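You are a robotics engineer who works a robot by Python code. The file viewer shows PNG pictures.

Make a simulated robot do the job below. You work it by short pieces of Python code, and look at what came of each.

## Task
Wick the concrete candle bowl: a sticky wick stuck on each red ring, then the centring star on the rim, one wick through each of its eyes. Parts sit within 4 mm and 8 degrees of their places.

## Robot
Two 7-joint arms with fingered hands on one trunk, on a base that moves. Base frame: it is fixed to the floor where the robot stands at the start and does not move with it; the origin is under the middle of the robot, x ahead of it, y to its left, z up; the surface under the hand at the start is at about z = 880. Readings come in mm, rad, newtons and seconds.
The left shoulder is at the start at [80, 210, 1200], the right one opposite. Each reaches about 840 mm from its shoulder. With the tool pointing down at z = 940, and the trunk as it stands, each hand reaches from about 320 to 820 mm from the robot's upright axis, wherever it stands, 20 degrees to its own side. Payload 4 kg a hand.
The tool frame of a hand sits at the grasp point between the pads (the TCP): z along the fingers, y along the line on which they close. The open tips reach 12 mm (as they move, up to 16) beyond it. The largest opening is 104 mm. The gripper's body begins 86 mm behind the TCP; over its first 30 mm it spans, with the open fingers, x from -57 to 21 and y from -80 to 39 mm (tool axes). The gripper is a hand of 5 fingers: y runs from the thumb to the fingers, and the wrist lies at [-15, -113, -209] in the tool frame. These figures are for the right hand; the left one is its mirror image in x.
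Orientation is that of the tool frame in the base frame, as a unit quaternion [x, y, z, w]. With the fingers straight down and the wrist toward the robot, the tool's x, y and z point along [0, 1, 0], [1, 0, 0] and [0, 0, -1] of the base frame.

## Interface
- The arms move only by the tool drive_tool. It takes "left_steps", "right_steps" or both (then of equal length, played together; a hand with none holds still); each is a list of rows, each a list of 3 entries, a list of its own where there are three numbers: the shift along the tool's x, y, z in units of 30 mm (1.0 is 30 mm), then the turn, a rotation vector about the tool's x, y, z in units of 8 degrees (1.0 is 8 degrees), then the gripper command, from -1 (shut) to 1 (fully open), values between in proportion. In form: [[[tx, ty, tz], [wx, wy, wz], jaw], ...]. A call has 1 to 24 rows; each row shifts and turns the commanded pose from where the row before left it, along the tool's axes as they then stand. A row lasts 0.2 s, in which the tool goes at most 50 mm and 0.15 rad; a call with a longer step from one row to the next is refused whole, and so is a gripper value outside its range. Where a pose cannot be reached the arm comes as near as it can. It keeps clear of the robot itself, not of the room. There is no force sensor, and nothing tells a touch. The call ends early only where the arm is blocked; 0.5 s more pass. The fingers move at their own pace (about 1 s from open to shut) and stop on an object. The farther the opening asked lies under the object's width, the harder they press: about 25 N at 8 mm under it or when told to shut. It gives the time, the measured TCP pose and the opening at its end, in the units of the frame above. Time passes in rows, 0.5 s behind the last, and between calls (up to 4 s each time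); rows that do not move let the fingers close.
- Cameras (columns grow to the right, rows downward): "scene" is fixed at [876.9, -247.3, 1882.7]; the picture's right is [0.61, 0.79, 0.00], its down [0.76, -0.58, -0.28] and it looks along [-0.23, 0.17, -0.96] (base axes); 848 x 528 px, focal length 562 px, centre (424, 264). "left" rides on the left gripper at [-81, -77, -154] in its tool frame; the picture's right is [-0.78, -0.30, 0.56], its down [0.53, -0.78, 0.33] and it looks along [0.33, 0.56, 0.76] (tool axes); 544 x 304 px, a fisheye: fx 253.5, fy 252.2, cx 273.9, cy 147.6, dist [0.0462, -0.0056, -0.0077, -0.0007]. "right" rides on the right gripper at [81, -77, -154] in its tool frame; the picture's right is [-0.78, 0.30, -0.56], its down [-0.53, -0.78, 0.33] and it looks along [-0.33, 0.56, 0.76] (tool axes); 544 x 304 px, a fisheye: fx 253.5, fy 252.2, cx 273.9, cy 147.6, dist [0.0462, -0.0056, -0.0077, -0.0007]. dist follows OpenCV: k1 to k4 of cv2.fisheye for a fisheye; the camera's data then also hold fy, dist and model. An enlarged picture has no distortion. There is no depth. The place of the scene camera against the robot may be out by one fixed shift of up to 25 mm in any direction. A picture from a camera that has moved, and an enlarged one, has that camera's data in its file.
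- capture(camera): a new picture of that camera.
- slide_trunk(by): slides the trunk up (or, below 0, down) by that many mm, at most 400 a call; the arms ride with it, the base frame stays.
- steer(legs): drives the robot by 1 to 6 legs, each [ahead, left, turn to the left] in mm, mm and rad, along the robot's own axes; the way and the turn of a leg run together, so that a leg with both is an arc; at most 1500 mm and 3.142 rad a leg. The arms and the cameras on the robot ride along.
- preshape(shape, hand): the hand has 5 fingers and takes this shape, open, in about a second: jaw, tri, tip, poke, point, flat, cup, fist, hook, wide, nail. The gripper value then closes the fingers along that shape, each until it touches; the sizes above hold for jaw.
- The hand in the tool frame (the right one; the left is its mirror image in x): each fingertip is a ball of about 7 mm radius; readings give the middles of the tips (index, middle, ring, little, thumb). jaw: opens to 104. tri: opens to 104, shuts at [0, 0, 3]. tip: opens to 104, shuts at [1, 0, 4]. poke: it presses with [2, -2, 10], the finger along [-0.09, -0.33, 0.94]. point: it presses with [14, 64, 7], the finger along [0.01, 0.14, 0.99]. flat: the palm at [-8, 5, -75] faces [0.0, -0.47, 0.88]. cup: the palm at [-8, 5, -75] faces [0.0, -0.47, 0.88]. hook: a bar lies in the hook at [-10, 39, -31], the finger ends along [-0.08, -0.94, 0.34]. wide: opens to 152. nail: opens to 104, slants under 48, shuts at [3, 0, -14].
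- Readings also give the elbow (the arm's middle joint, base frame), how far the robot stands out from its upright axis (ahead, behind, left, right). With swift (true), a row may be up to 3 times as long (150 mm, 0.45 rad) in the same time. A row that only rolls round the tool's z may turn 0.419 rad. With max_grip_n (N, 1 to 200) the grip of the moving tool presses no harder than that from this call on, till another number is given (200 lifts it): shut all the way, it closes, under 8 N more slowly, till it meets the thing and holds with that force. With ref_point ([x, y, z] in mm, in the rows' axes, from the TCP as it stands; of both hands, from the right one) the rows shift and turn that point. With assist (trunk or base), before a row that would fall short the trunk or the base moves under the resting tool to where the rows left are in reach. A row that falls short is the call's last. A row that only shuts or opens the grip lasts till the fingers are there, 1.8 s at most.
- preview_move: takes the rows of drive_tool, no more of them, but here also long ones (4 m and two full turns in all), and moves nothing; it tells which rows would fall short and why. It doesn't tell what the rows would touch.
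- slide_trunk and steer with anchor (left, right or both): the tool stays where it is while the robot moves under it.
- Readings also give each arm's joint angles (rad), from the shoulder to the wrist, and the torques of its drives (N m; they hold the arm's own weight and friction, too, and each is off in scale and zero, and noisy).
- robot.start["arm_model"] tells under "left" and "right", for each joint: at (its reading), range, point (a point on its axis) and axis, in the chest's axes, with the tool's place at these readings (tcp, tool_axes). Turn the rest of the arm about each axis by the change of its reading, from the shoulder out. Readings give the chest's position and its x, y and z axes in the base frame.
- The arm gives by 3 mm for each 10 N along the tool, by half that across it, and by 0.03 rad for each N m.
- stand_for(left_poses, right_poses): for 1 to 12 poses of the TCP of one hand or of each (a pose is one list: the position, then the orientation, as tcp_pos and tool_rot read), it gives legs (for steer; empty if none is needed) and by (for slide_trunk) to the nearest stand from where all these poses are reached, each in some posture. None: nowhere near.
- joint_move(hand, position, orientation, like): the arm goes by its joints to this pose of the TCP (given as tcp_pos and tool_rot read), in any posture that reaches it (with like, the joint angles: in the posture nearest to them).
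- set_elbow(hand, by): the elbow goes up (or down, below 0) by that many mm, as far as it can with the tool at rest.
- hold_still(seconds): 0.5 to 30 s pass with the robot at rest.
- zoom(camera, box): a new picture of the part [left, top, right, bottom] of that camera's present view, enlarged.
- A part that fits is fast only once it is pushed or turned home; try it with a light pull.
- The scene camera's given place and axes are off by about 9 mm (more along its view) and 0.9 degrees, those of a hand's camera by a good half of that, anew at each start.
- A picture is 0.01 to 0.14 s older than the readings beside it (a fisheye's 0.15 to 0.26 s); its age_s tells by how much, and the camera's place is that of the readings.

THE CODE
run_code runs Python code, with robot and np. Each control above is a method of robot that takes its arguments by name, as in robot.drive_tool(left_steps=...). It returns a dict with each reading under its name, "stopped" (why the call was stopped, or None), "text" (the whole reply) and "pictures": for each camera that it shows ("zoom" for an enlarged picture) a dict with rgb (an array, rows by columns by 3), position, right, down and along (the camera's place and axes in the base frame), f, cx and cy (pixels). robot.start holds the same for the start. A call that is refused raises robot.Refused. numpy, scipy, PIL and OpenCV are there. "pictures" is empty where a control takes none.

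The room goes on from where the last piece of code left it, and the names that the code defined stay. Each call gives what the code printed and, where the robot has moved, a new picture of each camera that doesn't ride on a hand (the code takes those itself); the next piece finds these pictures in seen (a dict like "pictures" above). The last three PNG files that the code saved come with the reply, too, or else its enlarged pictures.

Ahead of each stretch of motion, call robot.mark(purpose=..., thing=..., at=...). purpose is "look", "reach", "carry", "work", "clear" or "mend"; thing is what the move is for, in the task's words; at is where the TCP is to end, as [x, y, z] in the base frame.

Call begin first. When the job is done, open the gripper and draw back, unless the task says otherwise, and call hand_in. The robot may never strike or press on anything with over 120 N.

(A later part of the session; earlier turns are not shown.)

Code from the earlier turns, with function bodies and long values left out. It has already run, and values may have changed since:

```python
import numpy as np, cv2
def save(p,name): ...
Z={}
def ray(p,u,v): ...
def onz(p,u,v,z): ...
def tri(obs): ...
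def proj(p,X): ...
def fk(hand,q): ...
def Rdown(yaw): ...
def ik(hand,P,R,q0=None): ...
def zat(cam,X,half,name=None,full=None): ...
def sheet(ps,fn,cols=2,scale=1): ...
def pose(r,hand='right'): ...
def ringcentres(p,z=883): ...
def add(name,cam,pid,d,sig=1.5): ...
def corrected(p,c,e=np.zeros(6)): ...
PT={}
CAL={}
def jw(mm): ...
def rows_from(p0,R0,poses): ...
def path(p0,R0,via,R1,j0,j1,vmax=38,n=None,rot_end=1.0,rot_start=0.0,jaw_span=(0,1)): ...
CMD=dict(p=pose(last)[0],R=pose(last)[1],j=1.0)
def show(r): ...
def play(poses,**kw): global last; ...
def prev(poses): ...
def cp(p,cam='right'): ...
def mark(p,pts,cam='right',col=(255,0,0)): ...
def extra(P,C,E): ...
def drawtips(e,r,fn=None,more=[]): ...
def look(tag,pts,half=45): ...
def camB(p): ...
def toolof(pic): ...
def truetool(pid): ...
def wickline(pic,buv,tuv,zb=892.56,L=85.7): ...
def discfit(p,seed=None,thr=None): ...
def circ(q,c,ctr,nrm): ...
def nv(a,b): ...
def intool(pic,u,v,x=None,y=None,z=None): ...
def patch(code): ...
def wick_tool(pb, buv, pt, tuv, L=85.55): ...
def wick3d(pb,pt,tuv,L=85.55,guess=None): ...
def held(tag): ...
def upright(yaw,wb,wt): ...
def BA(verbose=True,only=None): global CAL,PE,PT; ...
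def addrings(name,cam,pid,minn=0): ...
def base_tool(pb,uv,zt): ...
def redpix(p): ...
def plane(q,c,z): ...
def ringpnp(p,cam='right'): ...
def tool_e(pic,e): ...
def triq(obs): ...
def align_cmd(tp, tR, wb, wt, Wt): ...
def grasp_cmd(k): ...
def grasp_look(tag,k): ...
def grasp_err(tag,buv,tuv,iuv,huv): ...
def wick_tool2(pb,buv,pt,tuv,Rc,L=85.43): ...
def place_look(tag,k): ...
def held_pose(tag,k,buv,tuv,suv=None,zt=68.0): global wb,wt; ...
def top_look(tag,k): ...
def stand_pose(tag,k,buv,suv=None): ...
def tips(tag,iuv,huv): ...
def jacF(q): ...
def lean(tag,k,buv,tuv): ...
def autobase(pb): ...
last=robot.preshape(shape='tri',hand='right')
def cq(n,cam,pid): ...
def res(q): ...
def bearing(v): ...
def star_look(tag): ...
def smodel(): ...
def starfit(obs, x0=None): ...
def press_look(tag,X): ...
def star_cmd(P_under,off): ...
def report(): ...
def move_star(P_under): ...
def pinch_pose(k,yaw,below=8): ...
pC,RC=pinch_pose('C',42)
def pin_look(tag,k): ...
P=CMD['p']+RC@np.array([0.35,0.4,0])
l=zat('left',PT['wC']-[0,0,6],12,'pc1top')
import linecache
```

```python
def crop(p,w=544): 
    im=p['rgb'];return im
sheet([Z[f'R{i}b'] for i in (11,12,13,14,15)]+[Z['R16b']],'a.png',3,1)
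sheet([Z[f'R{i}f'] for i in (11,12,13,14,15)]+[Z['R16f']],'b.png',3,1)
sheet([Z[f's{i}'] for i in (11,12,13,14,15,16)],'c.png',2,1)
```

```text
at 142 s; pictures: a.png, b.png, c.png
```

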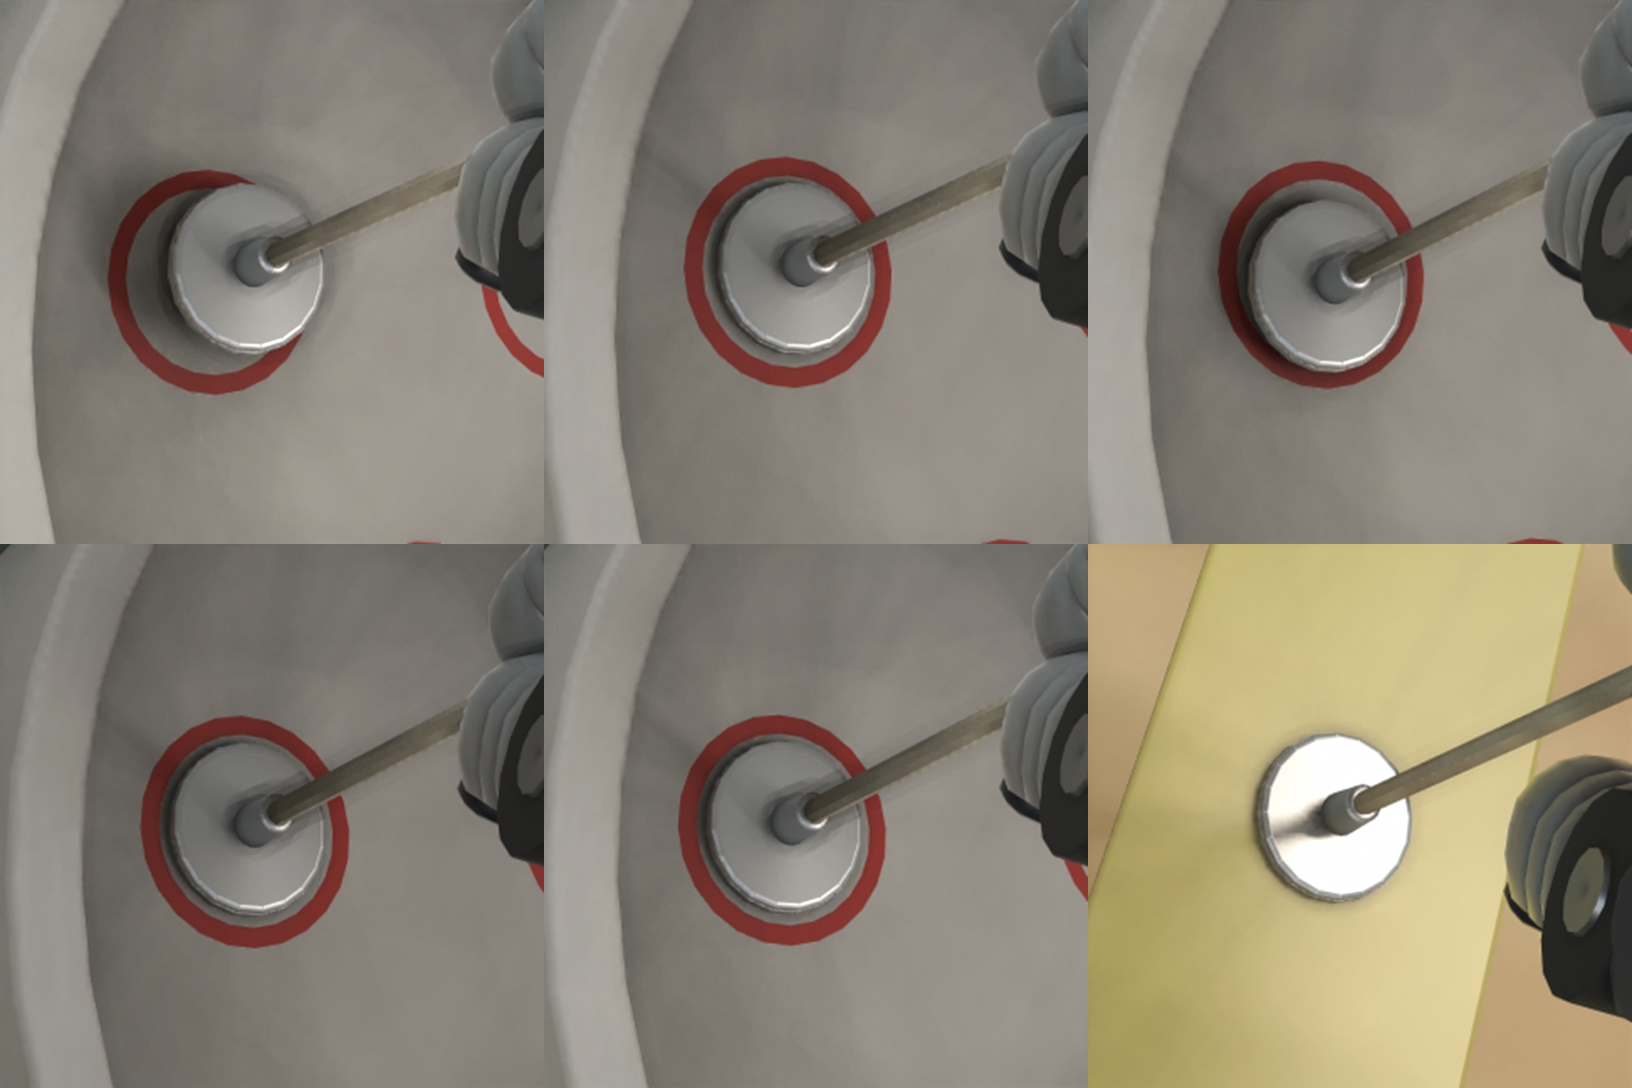

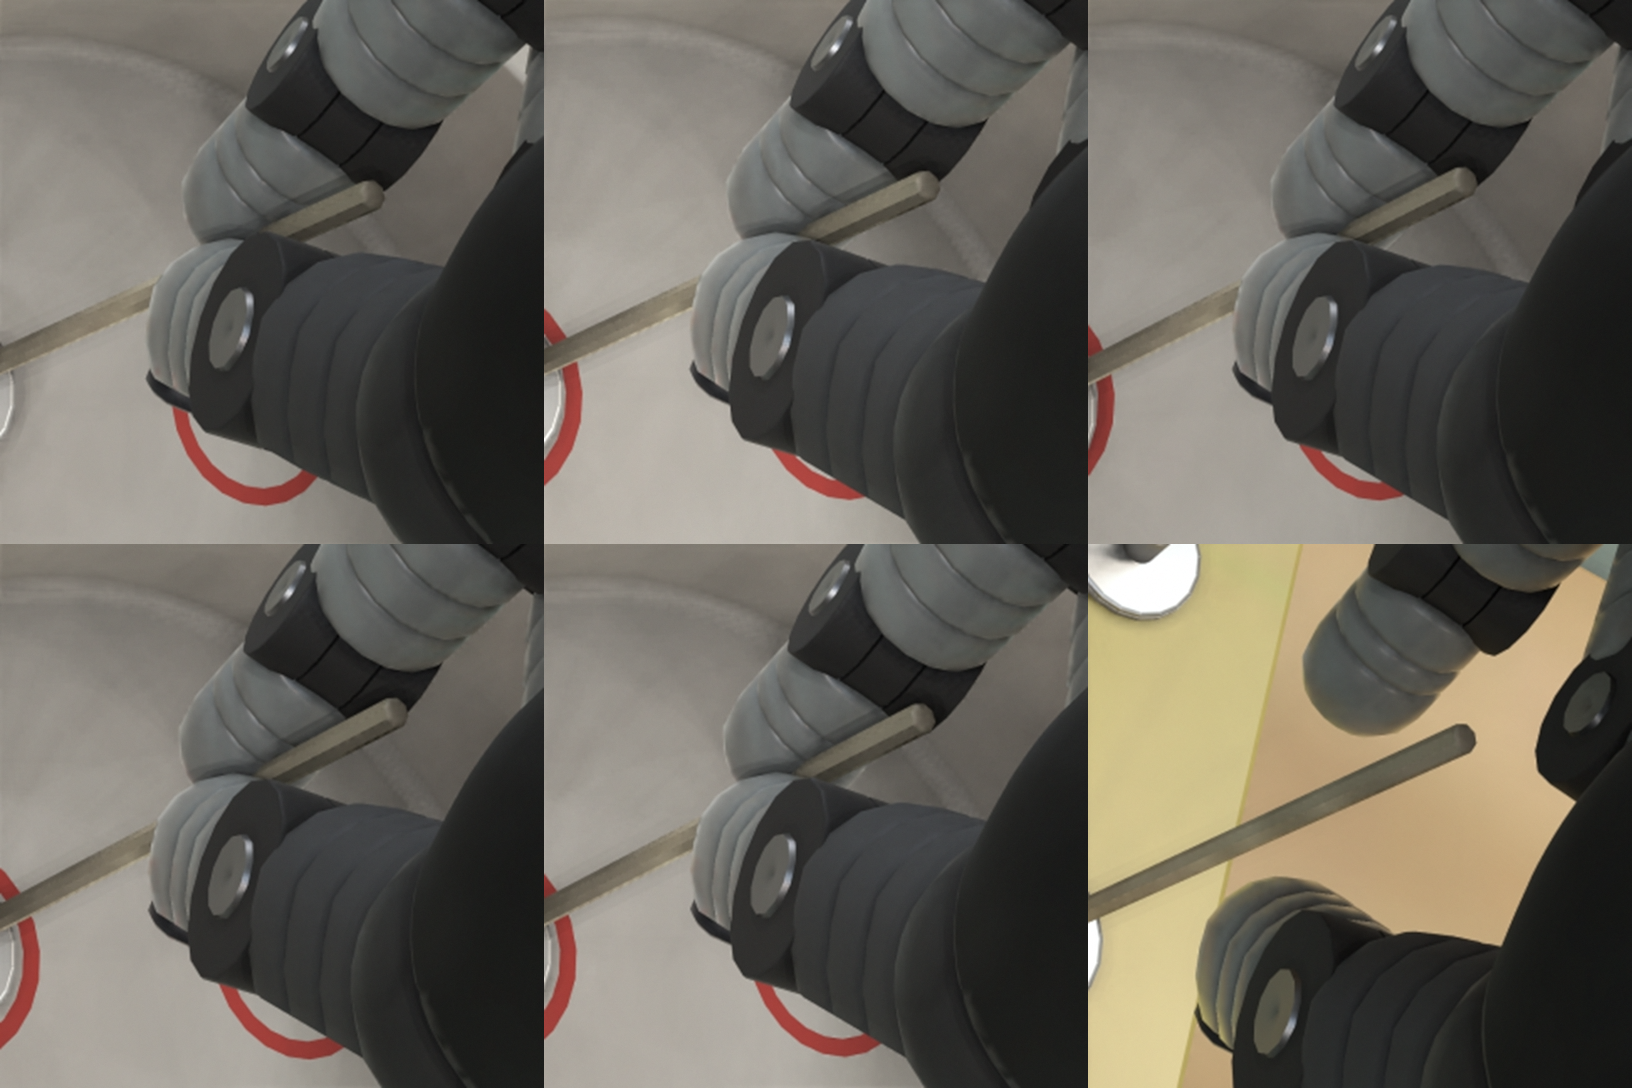

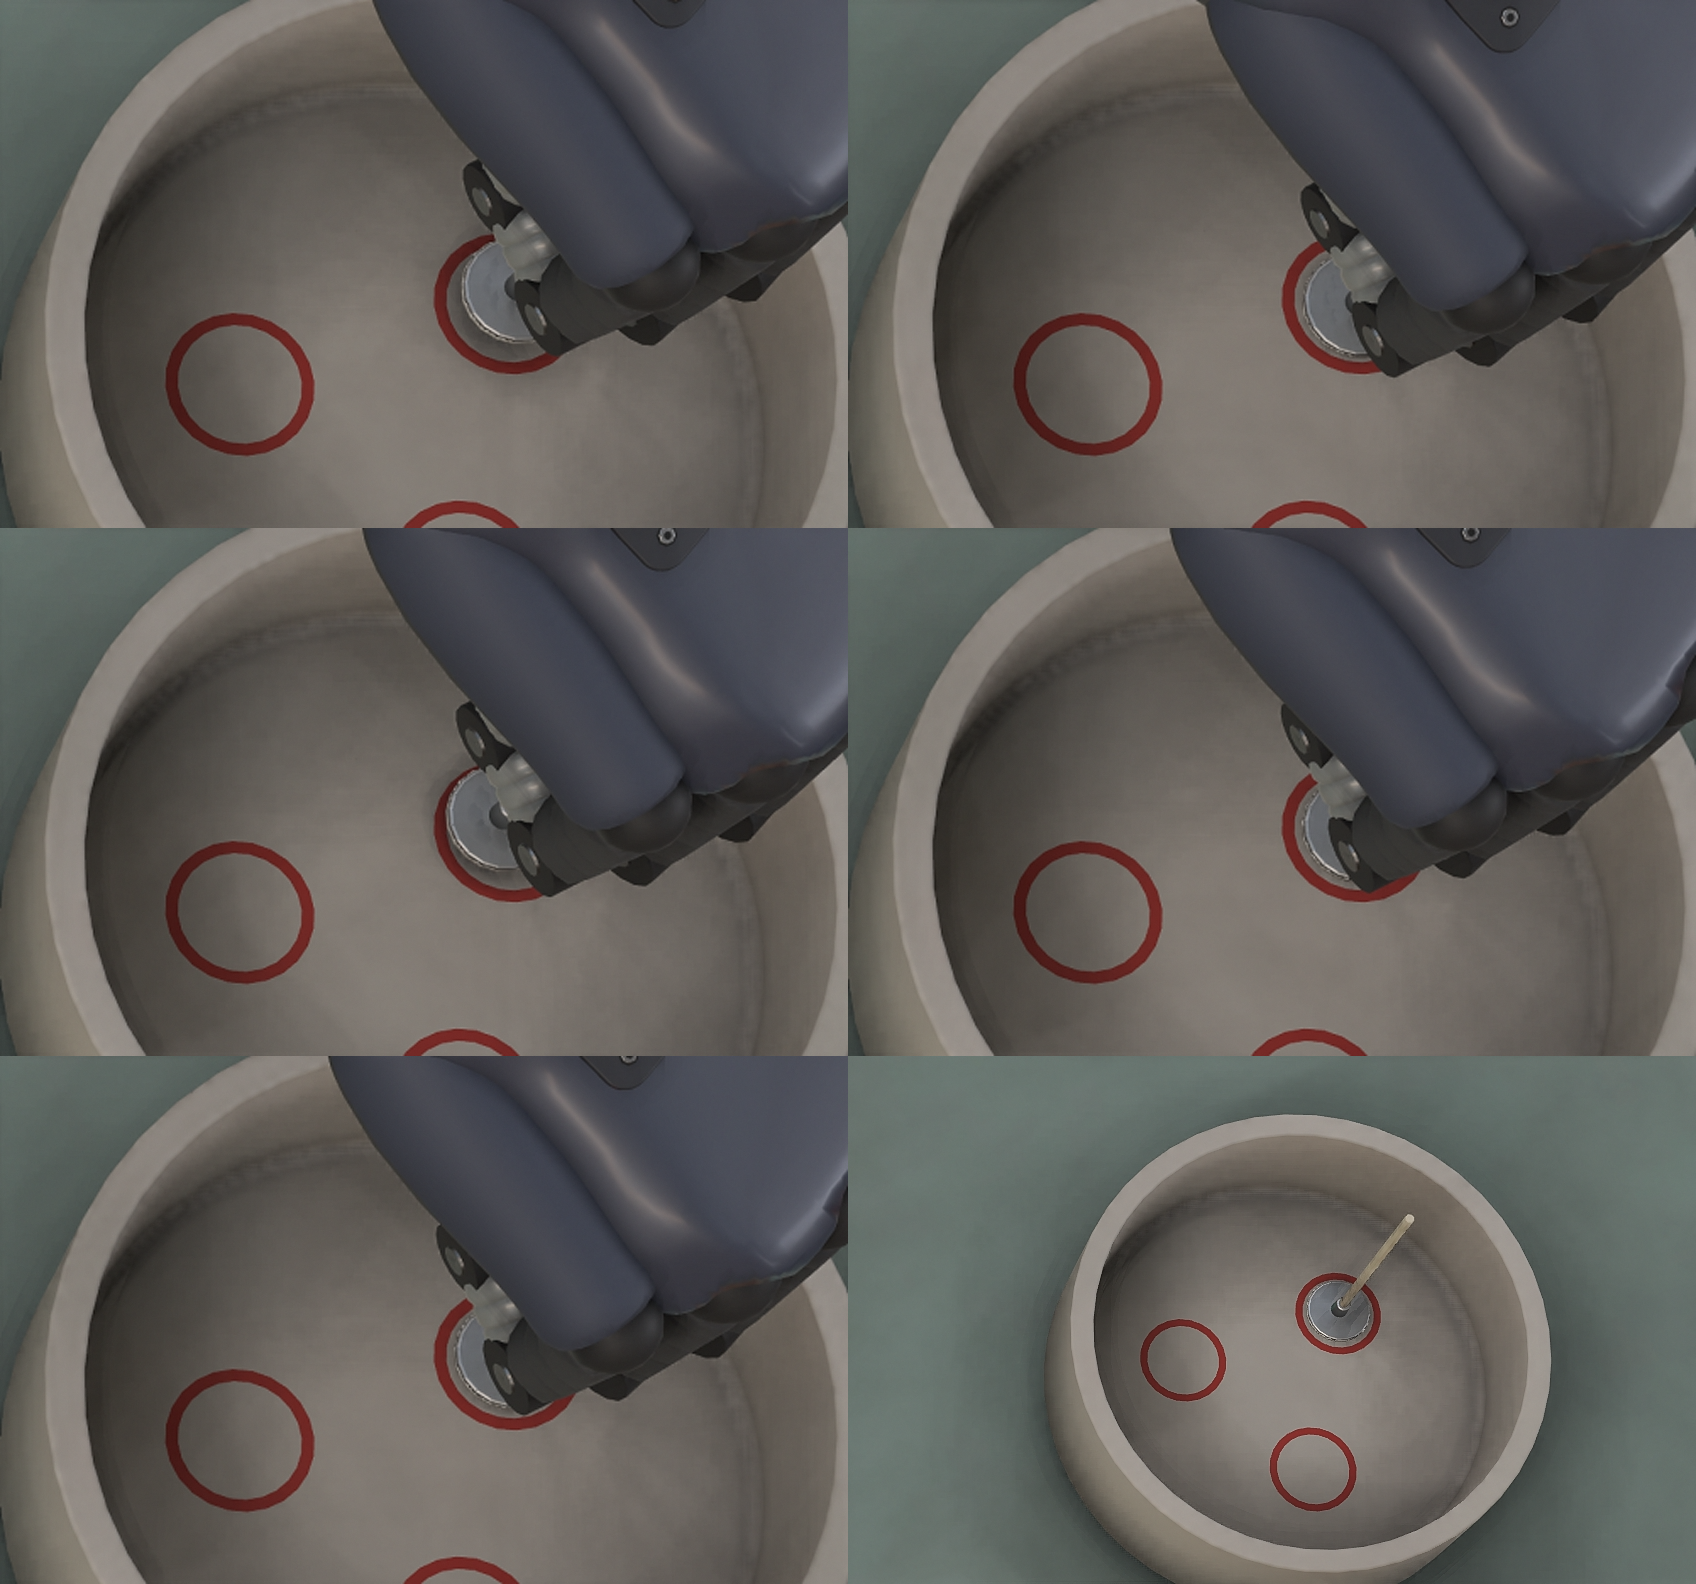

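```python
P0=CMD['p'].copy()
robot.mark(purpose='work',thing='wick',at=[float(x) for x in P0+[0,0,3]])
play([(P0+[0,0,1.5],RC,-1)]+[(P0+[0,0,3],RC,-1)]*4,max_grip_n=4)
e,tp,tR=pin_look('pc2','C')
l=zat('left',PT['wC']-[0,0,6],12,'pc2top');sheet([Z['pc1top'],l],'c.png',2,1.5)
sheet([Z['pc0s'],Z['pc1s'],Z['pc2s']],'b.png',2,1)
```

```text
t 143.5 stop None tcp [807.5 104.9 976.9] cmd [806.14 106.12 977.77] rot err deg [-0.14 -0.31  0.2 ] open 0.0
 tips [1.9, 4.7, 4.1] [-0.5, -9.2, 3.4] q [0.55, 1.274, -1.182, 1.243, 1.138, -1.173, 0.01] tq [0.69, 10.96, 3.41, 3.02, -0.16, 1.08, 0.02]
pnp [0.9  1.29 0.19] [ 0.01 -0.01  0.06] rms 0.6092832955347748 3749
true tcp [807.36 105.93 978.17] true-cmd [ 1.22 -0.19  0.4 ]
wick top in tool [ 1.06 -1.31 -0.3 ]
at 144 s; pictures: scene, a.png, c.png, b.png
```

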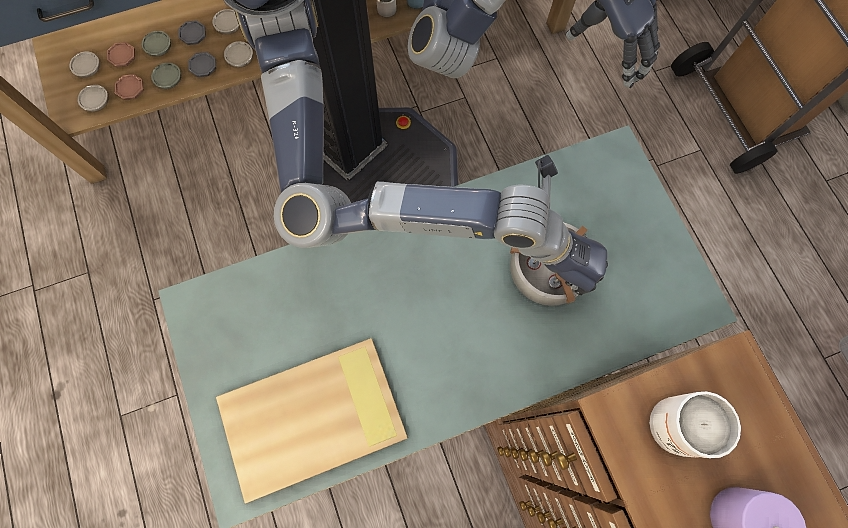

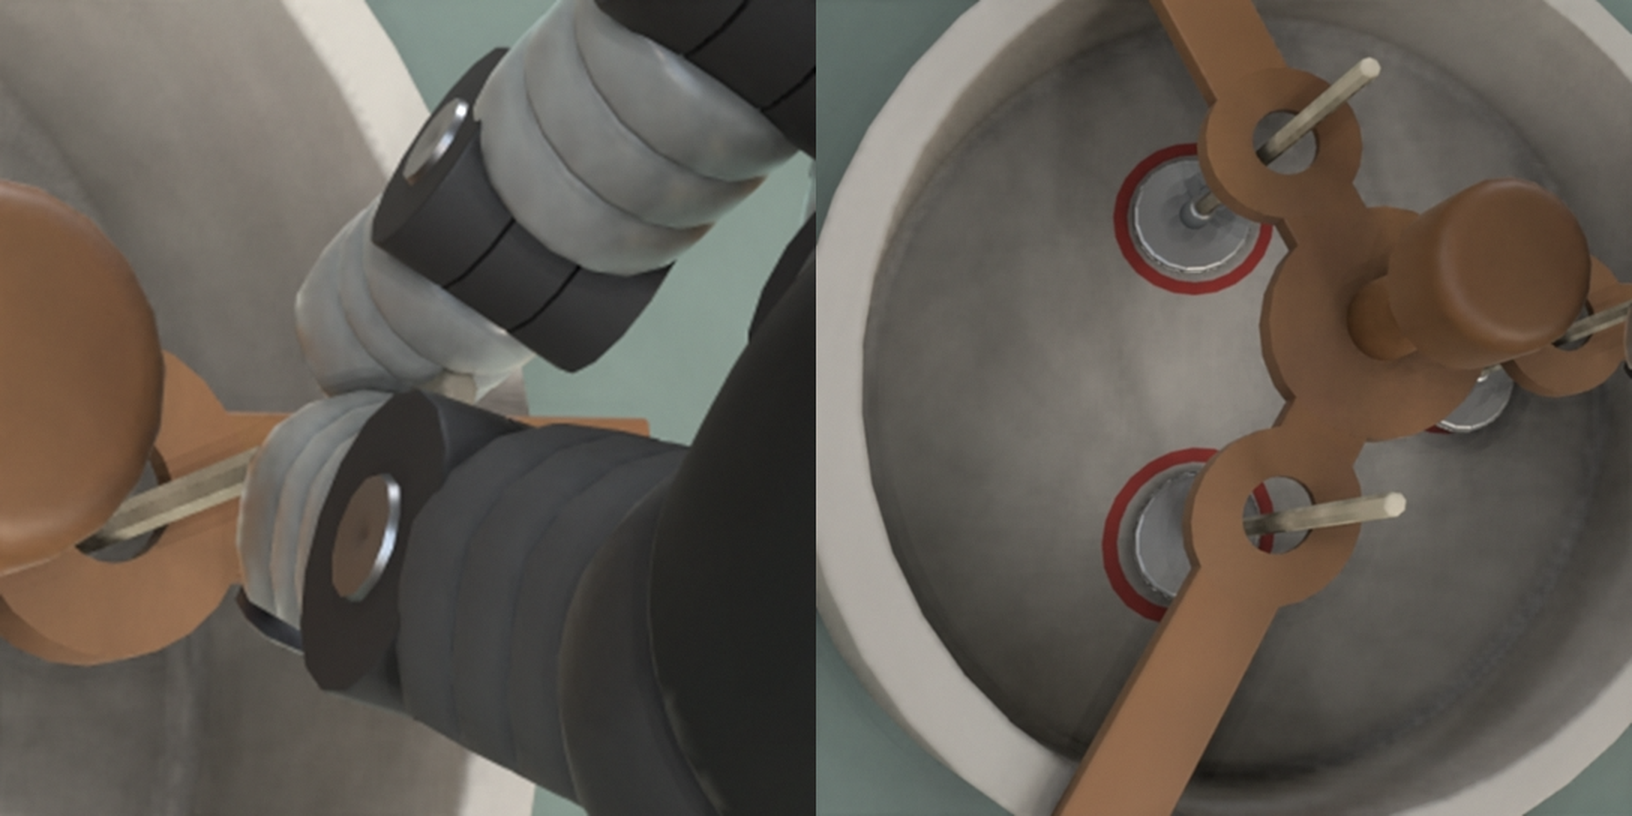

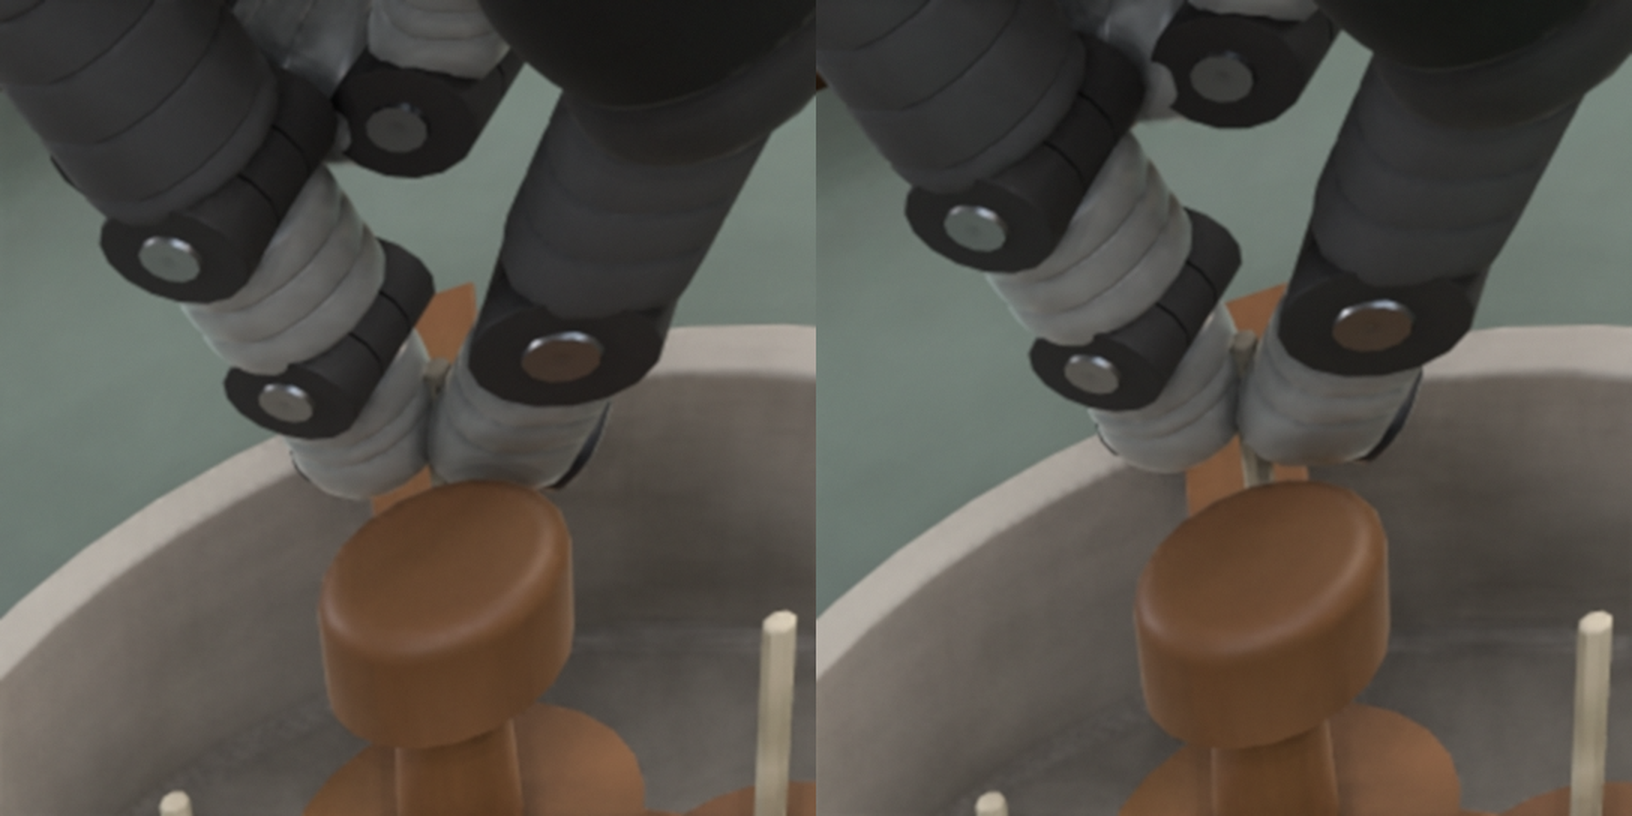

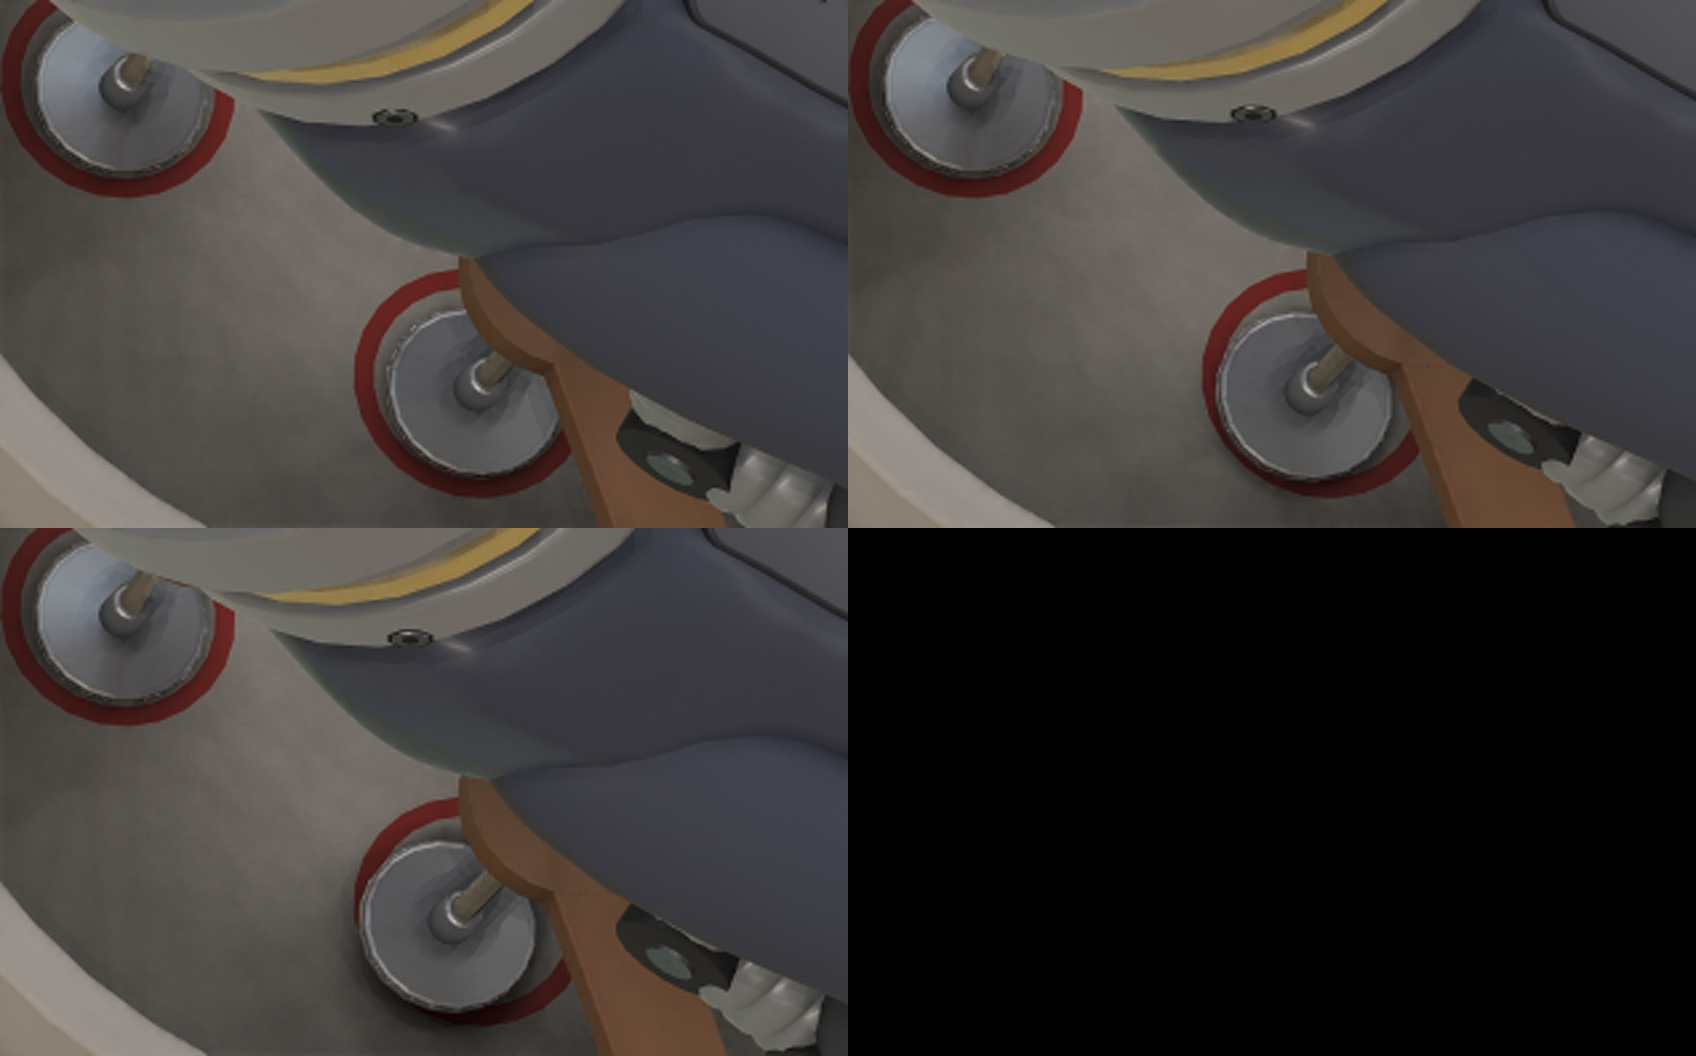

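```python
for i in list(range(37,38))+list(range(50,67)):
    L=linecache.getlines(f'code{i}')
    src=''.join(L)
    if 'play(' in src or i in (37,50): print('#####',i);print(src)
sheet([Z[f'R{i}f'] for i in (22,23,24,25,26,27)],'a.png',3,1)
sheet([Z[f'R{i}f'] for i in (28,29,30,31,32,38)],'b.png',3,1)
```

```text
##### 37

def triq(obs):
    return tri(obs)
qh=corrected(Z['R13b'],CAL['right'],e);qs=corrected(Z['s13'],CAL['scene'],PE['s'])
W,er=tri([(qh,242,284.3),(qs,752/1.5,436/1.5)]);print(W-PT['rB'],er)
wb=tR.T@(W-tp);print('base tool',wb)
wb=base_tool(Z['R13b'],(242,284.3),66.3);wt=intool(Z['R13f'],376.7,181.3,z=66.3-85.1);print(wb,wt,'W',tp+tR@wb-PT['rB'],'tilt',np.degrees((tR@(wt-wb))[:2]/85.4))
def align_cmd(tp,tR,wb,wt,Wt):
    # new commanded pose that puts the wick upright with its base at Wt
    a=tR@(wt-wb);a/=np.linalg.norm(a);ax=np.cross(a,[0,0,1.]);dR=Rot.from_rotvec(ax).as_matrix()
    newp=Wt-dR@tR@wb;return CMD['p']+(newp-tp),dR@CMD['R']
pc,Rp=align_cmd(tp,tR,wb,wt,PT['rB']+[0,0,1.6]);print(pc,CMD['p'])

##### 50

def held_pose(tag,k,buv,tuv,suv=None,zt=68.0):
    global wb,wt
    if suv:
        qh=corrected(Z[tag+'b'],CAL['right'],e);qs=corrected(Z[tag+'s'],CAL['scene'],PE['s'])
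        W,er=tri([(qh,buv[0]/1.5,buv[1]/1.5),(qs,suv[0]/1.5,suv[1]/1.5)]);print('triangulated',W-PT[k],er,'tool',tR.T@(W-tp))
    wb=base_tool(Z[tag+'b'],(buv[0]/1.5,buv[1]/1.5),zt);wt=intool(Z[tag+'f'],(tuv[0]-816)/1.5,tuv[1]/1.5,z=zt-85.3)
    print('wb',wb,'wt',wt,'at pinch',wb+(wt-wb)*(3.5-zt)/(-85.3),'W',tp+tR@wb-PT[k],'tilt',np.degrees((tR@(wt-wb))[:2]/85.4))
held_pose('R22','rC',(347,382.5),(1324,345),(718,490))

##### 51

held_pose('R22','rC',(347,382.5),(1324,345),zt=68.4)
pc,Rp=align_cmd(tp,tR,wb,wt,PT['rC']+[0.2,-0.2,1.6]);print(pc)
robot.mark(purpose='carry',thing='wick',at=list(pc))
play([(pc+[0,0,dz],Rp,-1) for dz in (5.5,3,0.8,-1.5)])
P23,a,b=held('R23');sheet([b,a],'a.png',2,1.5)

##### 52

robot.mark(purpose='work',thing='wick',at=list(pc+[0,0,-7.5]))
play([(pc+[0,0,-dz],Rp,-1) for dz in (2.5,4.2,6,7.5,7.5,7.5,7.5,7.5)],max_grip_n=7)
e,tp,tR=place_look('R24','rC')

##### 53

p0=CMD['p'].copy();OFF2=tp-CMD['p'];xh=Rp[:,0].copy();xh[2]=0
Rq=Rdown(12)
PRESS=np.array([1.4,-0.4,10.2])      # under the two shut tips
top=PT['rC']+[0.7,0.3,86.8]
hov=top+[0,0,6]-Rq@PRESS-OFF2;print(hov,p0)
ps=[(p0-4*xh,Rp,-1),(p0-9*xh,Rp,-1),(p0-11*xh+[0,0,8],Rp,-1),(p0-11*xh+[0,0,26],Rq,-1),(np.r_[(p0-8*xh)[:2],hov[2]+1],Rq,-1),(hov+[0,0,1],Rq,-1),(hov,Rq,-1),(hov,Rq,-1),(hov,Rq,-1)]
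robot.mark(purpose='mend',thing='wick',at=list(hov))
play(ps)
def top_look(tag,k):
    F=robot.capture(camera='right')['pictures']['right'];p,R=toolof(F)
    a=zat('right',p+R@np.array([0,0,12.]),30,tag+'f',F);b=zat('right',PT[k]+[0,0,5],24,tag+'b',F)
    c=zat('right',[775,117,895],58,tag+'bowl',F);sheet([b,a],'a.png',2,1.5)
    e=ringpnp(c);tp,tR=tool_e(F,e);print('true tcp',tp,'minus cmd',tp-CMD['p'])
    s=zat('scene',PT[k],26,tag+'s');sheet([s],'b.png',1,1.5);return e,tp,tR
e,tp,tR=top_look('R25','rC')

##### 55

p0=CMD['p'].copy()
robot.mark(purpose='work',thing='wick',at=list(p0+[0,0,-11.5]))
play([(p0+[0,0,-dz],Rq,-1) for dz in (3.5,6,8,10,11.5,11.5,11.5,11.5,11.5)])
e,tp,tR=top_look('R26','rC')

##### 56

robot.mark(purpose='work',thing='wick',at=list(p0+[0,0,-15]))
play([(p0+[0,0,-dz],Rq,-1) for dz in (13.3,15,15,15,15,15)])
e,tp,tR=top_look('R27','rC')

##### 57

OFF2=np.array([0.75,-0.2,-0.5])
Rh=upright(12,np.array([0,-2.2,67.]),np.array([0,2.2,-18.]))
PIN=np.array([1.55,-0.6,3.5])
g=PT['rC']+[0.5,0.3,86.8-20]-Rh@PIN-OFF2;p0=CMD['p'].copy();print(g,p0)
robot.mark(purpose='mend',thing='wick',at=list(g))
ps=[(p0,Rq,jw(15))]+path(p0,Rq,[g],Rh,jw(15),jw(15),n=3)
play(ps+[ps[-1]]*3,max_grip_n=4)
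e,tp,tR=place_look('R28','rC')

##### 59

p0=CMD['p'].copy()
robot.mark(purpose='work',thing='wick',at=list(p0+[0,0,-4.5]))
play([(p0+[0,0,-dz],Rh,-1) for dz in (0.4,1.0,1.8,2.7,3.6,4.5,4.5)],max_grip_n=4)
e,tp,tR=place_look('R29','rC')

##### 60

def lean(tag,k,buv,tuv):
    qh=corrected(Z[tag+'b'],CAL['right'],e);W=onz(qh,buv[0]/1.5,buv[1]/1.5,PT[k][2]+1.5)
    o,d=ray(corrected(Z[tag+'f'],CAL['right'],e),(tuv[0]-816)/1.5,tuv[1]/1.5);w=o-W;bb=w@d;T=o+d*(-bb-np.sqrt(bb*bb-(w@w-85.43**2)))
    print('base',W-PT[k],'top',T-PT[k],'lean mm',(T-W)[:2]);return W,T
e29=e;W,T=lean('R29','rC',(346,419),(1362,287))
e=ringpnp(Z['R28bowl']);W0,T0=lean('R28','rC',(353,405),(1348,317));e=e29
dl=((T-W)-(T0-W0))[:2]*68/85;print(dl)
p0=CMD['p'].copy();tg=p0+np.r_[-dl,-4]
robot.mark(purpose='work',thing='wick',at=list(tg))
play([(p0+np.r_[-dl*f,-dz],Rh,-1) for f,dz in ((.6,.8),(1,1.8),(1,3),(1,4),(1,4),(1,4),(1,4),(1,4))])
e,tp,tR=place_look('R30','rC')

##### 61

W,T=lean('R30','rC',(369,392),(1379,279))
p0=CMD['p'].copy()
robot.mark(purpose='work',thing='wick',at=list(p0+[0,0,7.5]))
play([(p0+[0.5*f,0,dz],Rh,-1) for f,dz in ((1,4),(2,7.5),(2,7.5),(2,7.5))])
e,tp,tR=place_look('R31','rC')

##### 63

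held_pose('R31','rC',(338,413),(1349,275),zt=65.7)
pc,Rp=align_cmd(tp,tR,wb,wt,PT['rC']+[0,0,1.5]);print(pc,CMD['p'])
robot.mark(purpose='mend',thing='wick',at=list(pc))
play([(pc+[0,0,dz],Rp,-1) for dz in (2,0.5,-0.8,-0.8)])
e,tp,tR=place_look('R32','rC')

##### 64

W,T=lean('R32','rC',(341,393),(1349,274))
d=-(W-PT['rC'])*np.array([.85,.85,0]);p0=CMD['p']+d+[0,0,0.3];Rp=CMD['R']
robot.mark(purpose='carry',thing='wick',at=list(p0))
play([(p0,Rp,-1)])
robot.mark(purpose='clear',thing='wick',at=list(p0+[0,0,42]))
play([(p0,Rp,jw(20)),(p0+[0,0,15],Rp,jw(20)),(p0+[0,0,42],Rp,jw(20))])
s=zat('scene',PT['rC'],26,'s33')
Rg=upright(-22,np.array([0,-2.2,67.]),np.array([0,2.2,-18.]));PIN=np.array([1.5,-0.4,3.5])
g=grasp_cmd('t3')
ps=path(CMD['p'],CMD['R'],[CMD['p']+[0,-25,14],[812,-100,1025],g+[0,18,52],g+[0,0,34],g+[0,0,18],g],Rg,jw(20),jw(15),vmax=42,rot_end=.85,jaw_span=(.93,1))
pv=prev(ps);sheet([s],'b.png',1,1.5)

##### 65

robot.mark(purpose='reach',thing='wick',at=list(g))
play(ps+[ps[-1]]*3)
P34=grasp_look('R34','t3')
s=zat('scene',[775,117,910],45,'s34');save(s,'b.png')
at 144 s; pictures: a.png, b.png
```

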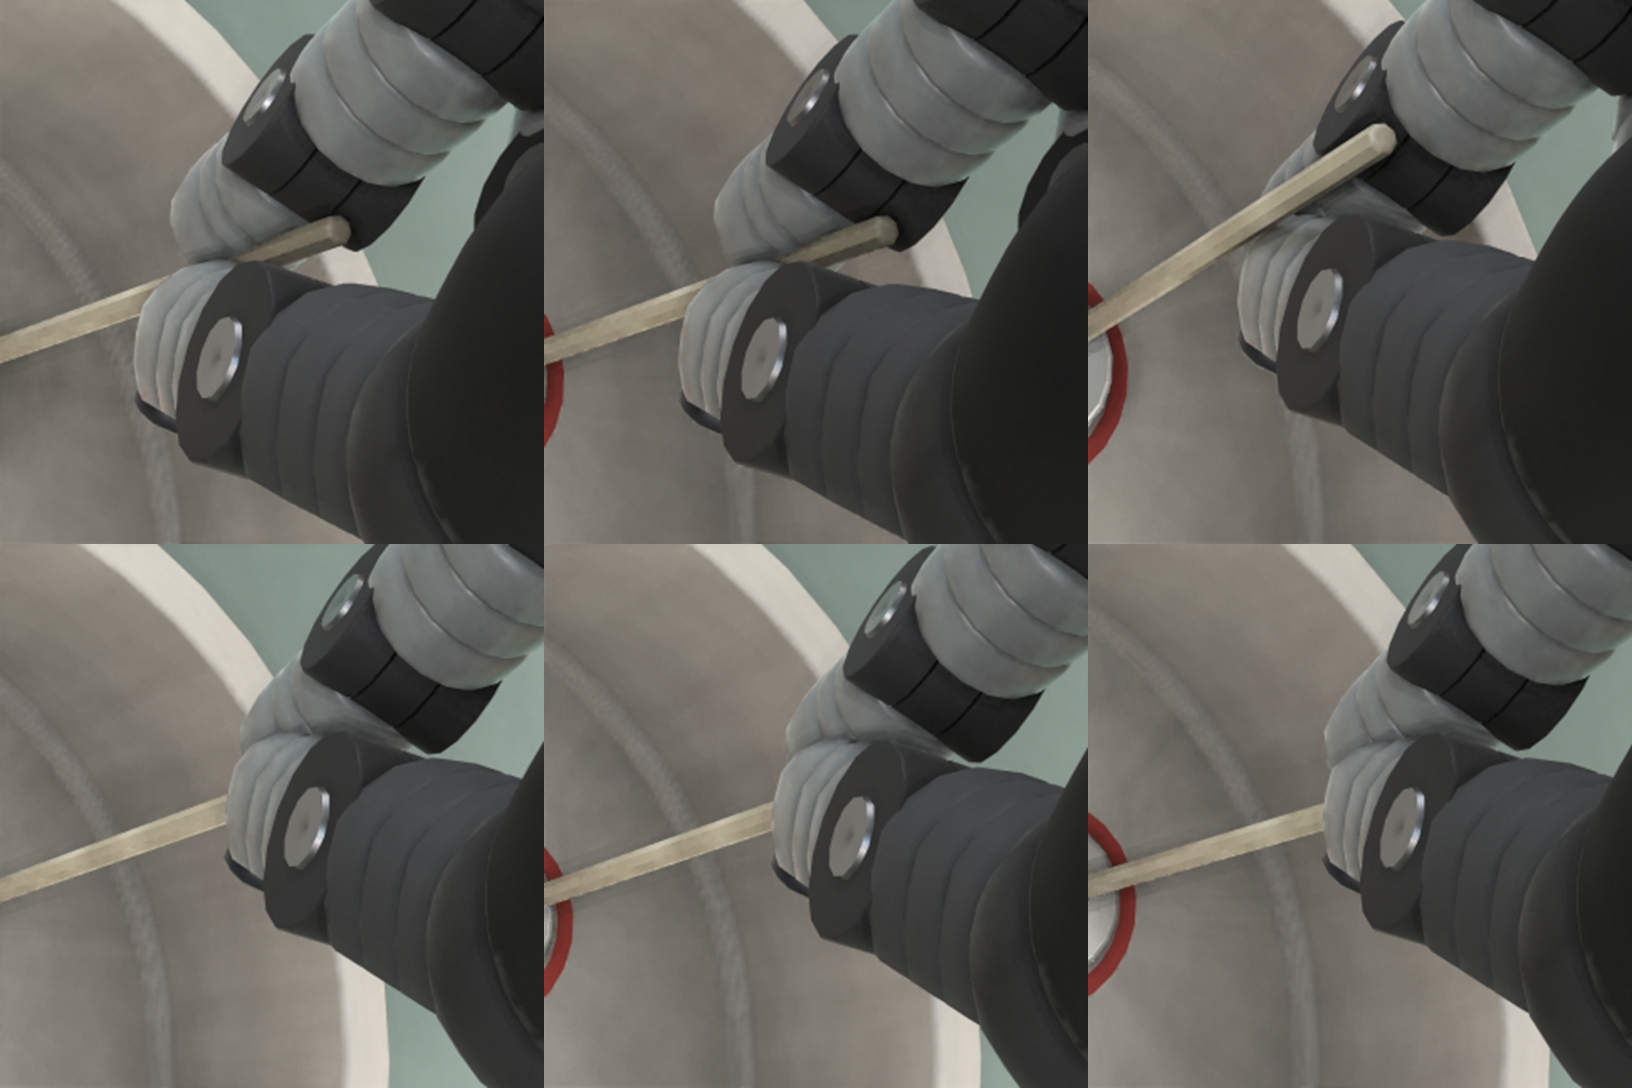

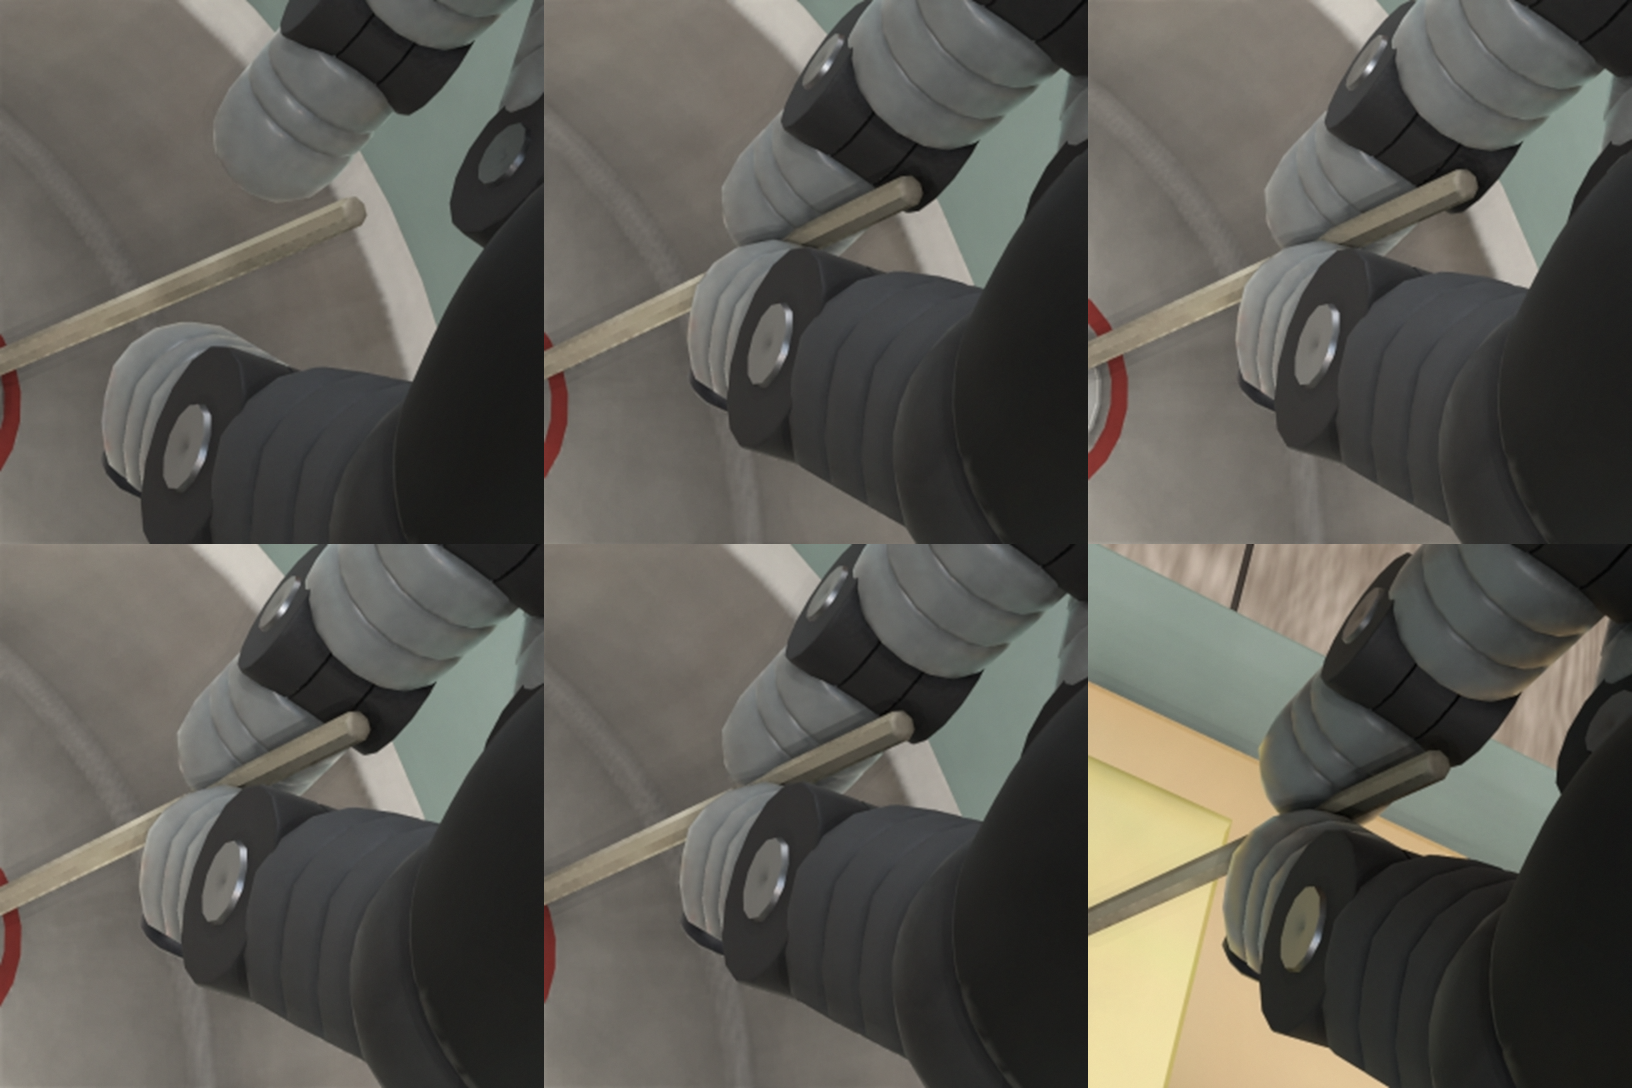

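```python
import io,contextlib
def tz(tag):
    with contextlib.redirect_stdout(io.StringIO()):
        c=Z[tag+'bowl'];e_=ringpnp(c);t,R_=tool_e(c,e_)
    return t,R_,toolof(c)[0]
for tag in ['R11','R12','R13','R14','R15','R22','R24','R25','R26','R27','R28','R29','R30','R31','R32','R39','R40','R44','R45','R46','R47','R49','R50','R51','R52','seat','seat2']:
    t,R_,rd=tz(tag);print(tag,t,'read',rd)
sheet([Z[n] for n in ('R45L','R46L','R47L','R48L','R49L','R50L')],'a.png',3,1)
```

```text
R11 [770.41 144.79 968.28] read [769.22 146.66 966.84]
R12 [770.65 145.19 958.99] read [769.56 146.12 959.8 ]
R13 [770.29 145.17 962.83] read [768.82 145.15 961.08]
R14 [770.17 144.81 956.91] read [769.17 145.14 956.73]
R15 [769.8  144.68 959.01] read [769.01 145.45 958.69]
R22 [804.53 105.57 970.26] read [803.44 106.42 970.26]
R24 [807.91 104.18 955.34] read [807.15 104.21 954.83]
R25 [805.4  106.18 995.81] read [805.02 106.99 995.6 ]
R26 [805.32 106.35 985.63] read [805.39 107.48 985.43]
R27 [805.12 105.5  980.19] read [805.3  105.78 980.01]
R28 [805.55 105.66 962.71] read [803.87 106.77 962.53]
R29 [806.31 105.53 960.59] read [805.27 105.63 961.06]
R30 [804.74 105.17 957.65] read [803.82 105.19 956.4 ]
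R31 [804.86 104.84 962.02] read [804.34 105.18 963.23]
R32 [806.42 103.23 959.32] read [805.52 103.81 958.35]
R39 [755.    94.28 969.89] read [754.14  96.02 969.13]
R40 [755.48  93.55 962.19] read [755.91  94.78 961.22]
R44 [ 753.66   96.53 1032.3 ] read [ 751.83   96.71 1032.05]
R45 [ 754.43   95.79 1022.48] read [ 754.42   96.35 1021.98]
R46 [ 754.56   96.42 1021.95] read [ 753.74   96.65 1022.02]
R47 [ 756.32   98.36 1022.63] read [ 755.5    97.84 1022.71]
R49 [ 804.1   104.24 1028.78] read [ 804.5   104.48 1028.34]
R50 [ 804.69  105.79 1021.38] read [ 803.25  105.9  1021.49]
R51 [ 776.93  116.02 1027.84] read [ 776.06  116.62 1028.29]
R52 [776.47 116.23 993.32] read [775.54 116.79 994.09]
seat [776.28 116.03 979.01] read [775.29 116.36 979.5 ]
seat2 [776.41 116.7  978.83] read [775.81 116.52 979.2 ]
at 144 s; pictures: a.png
```

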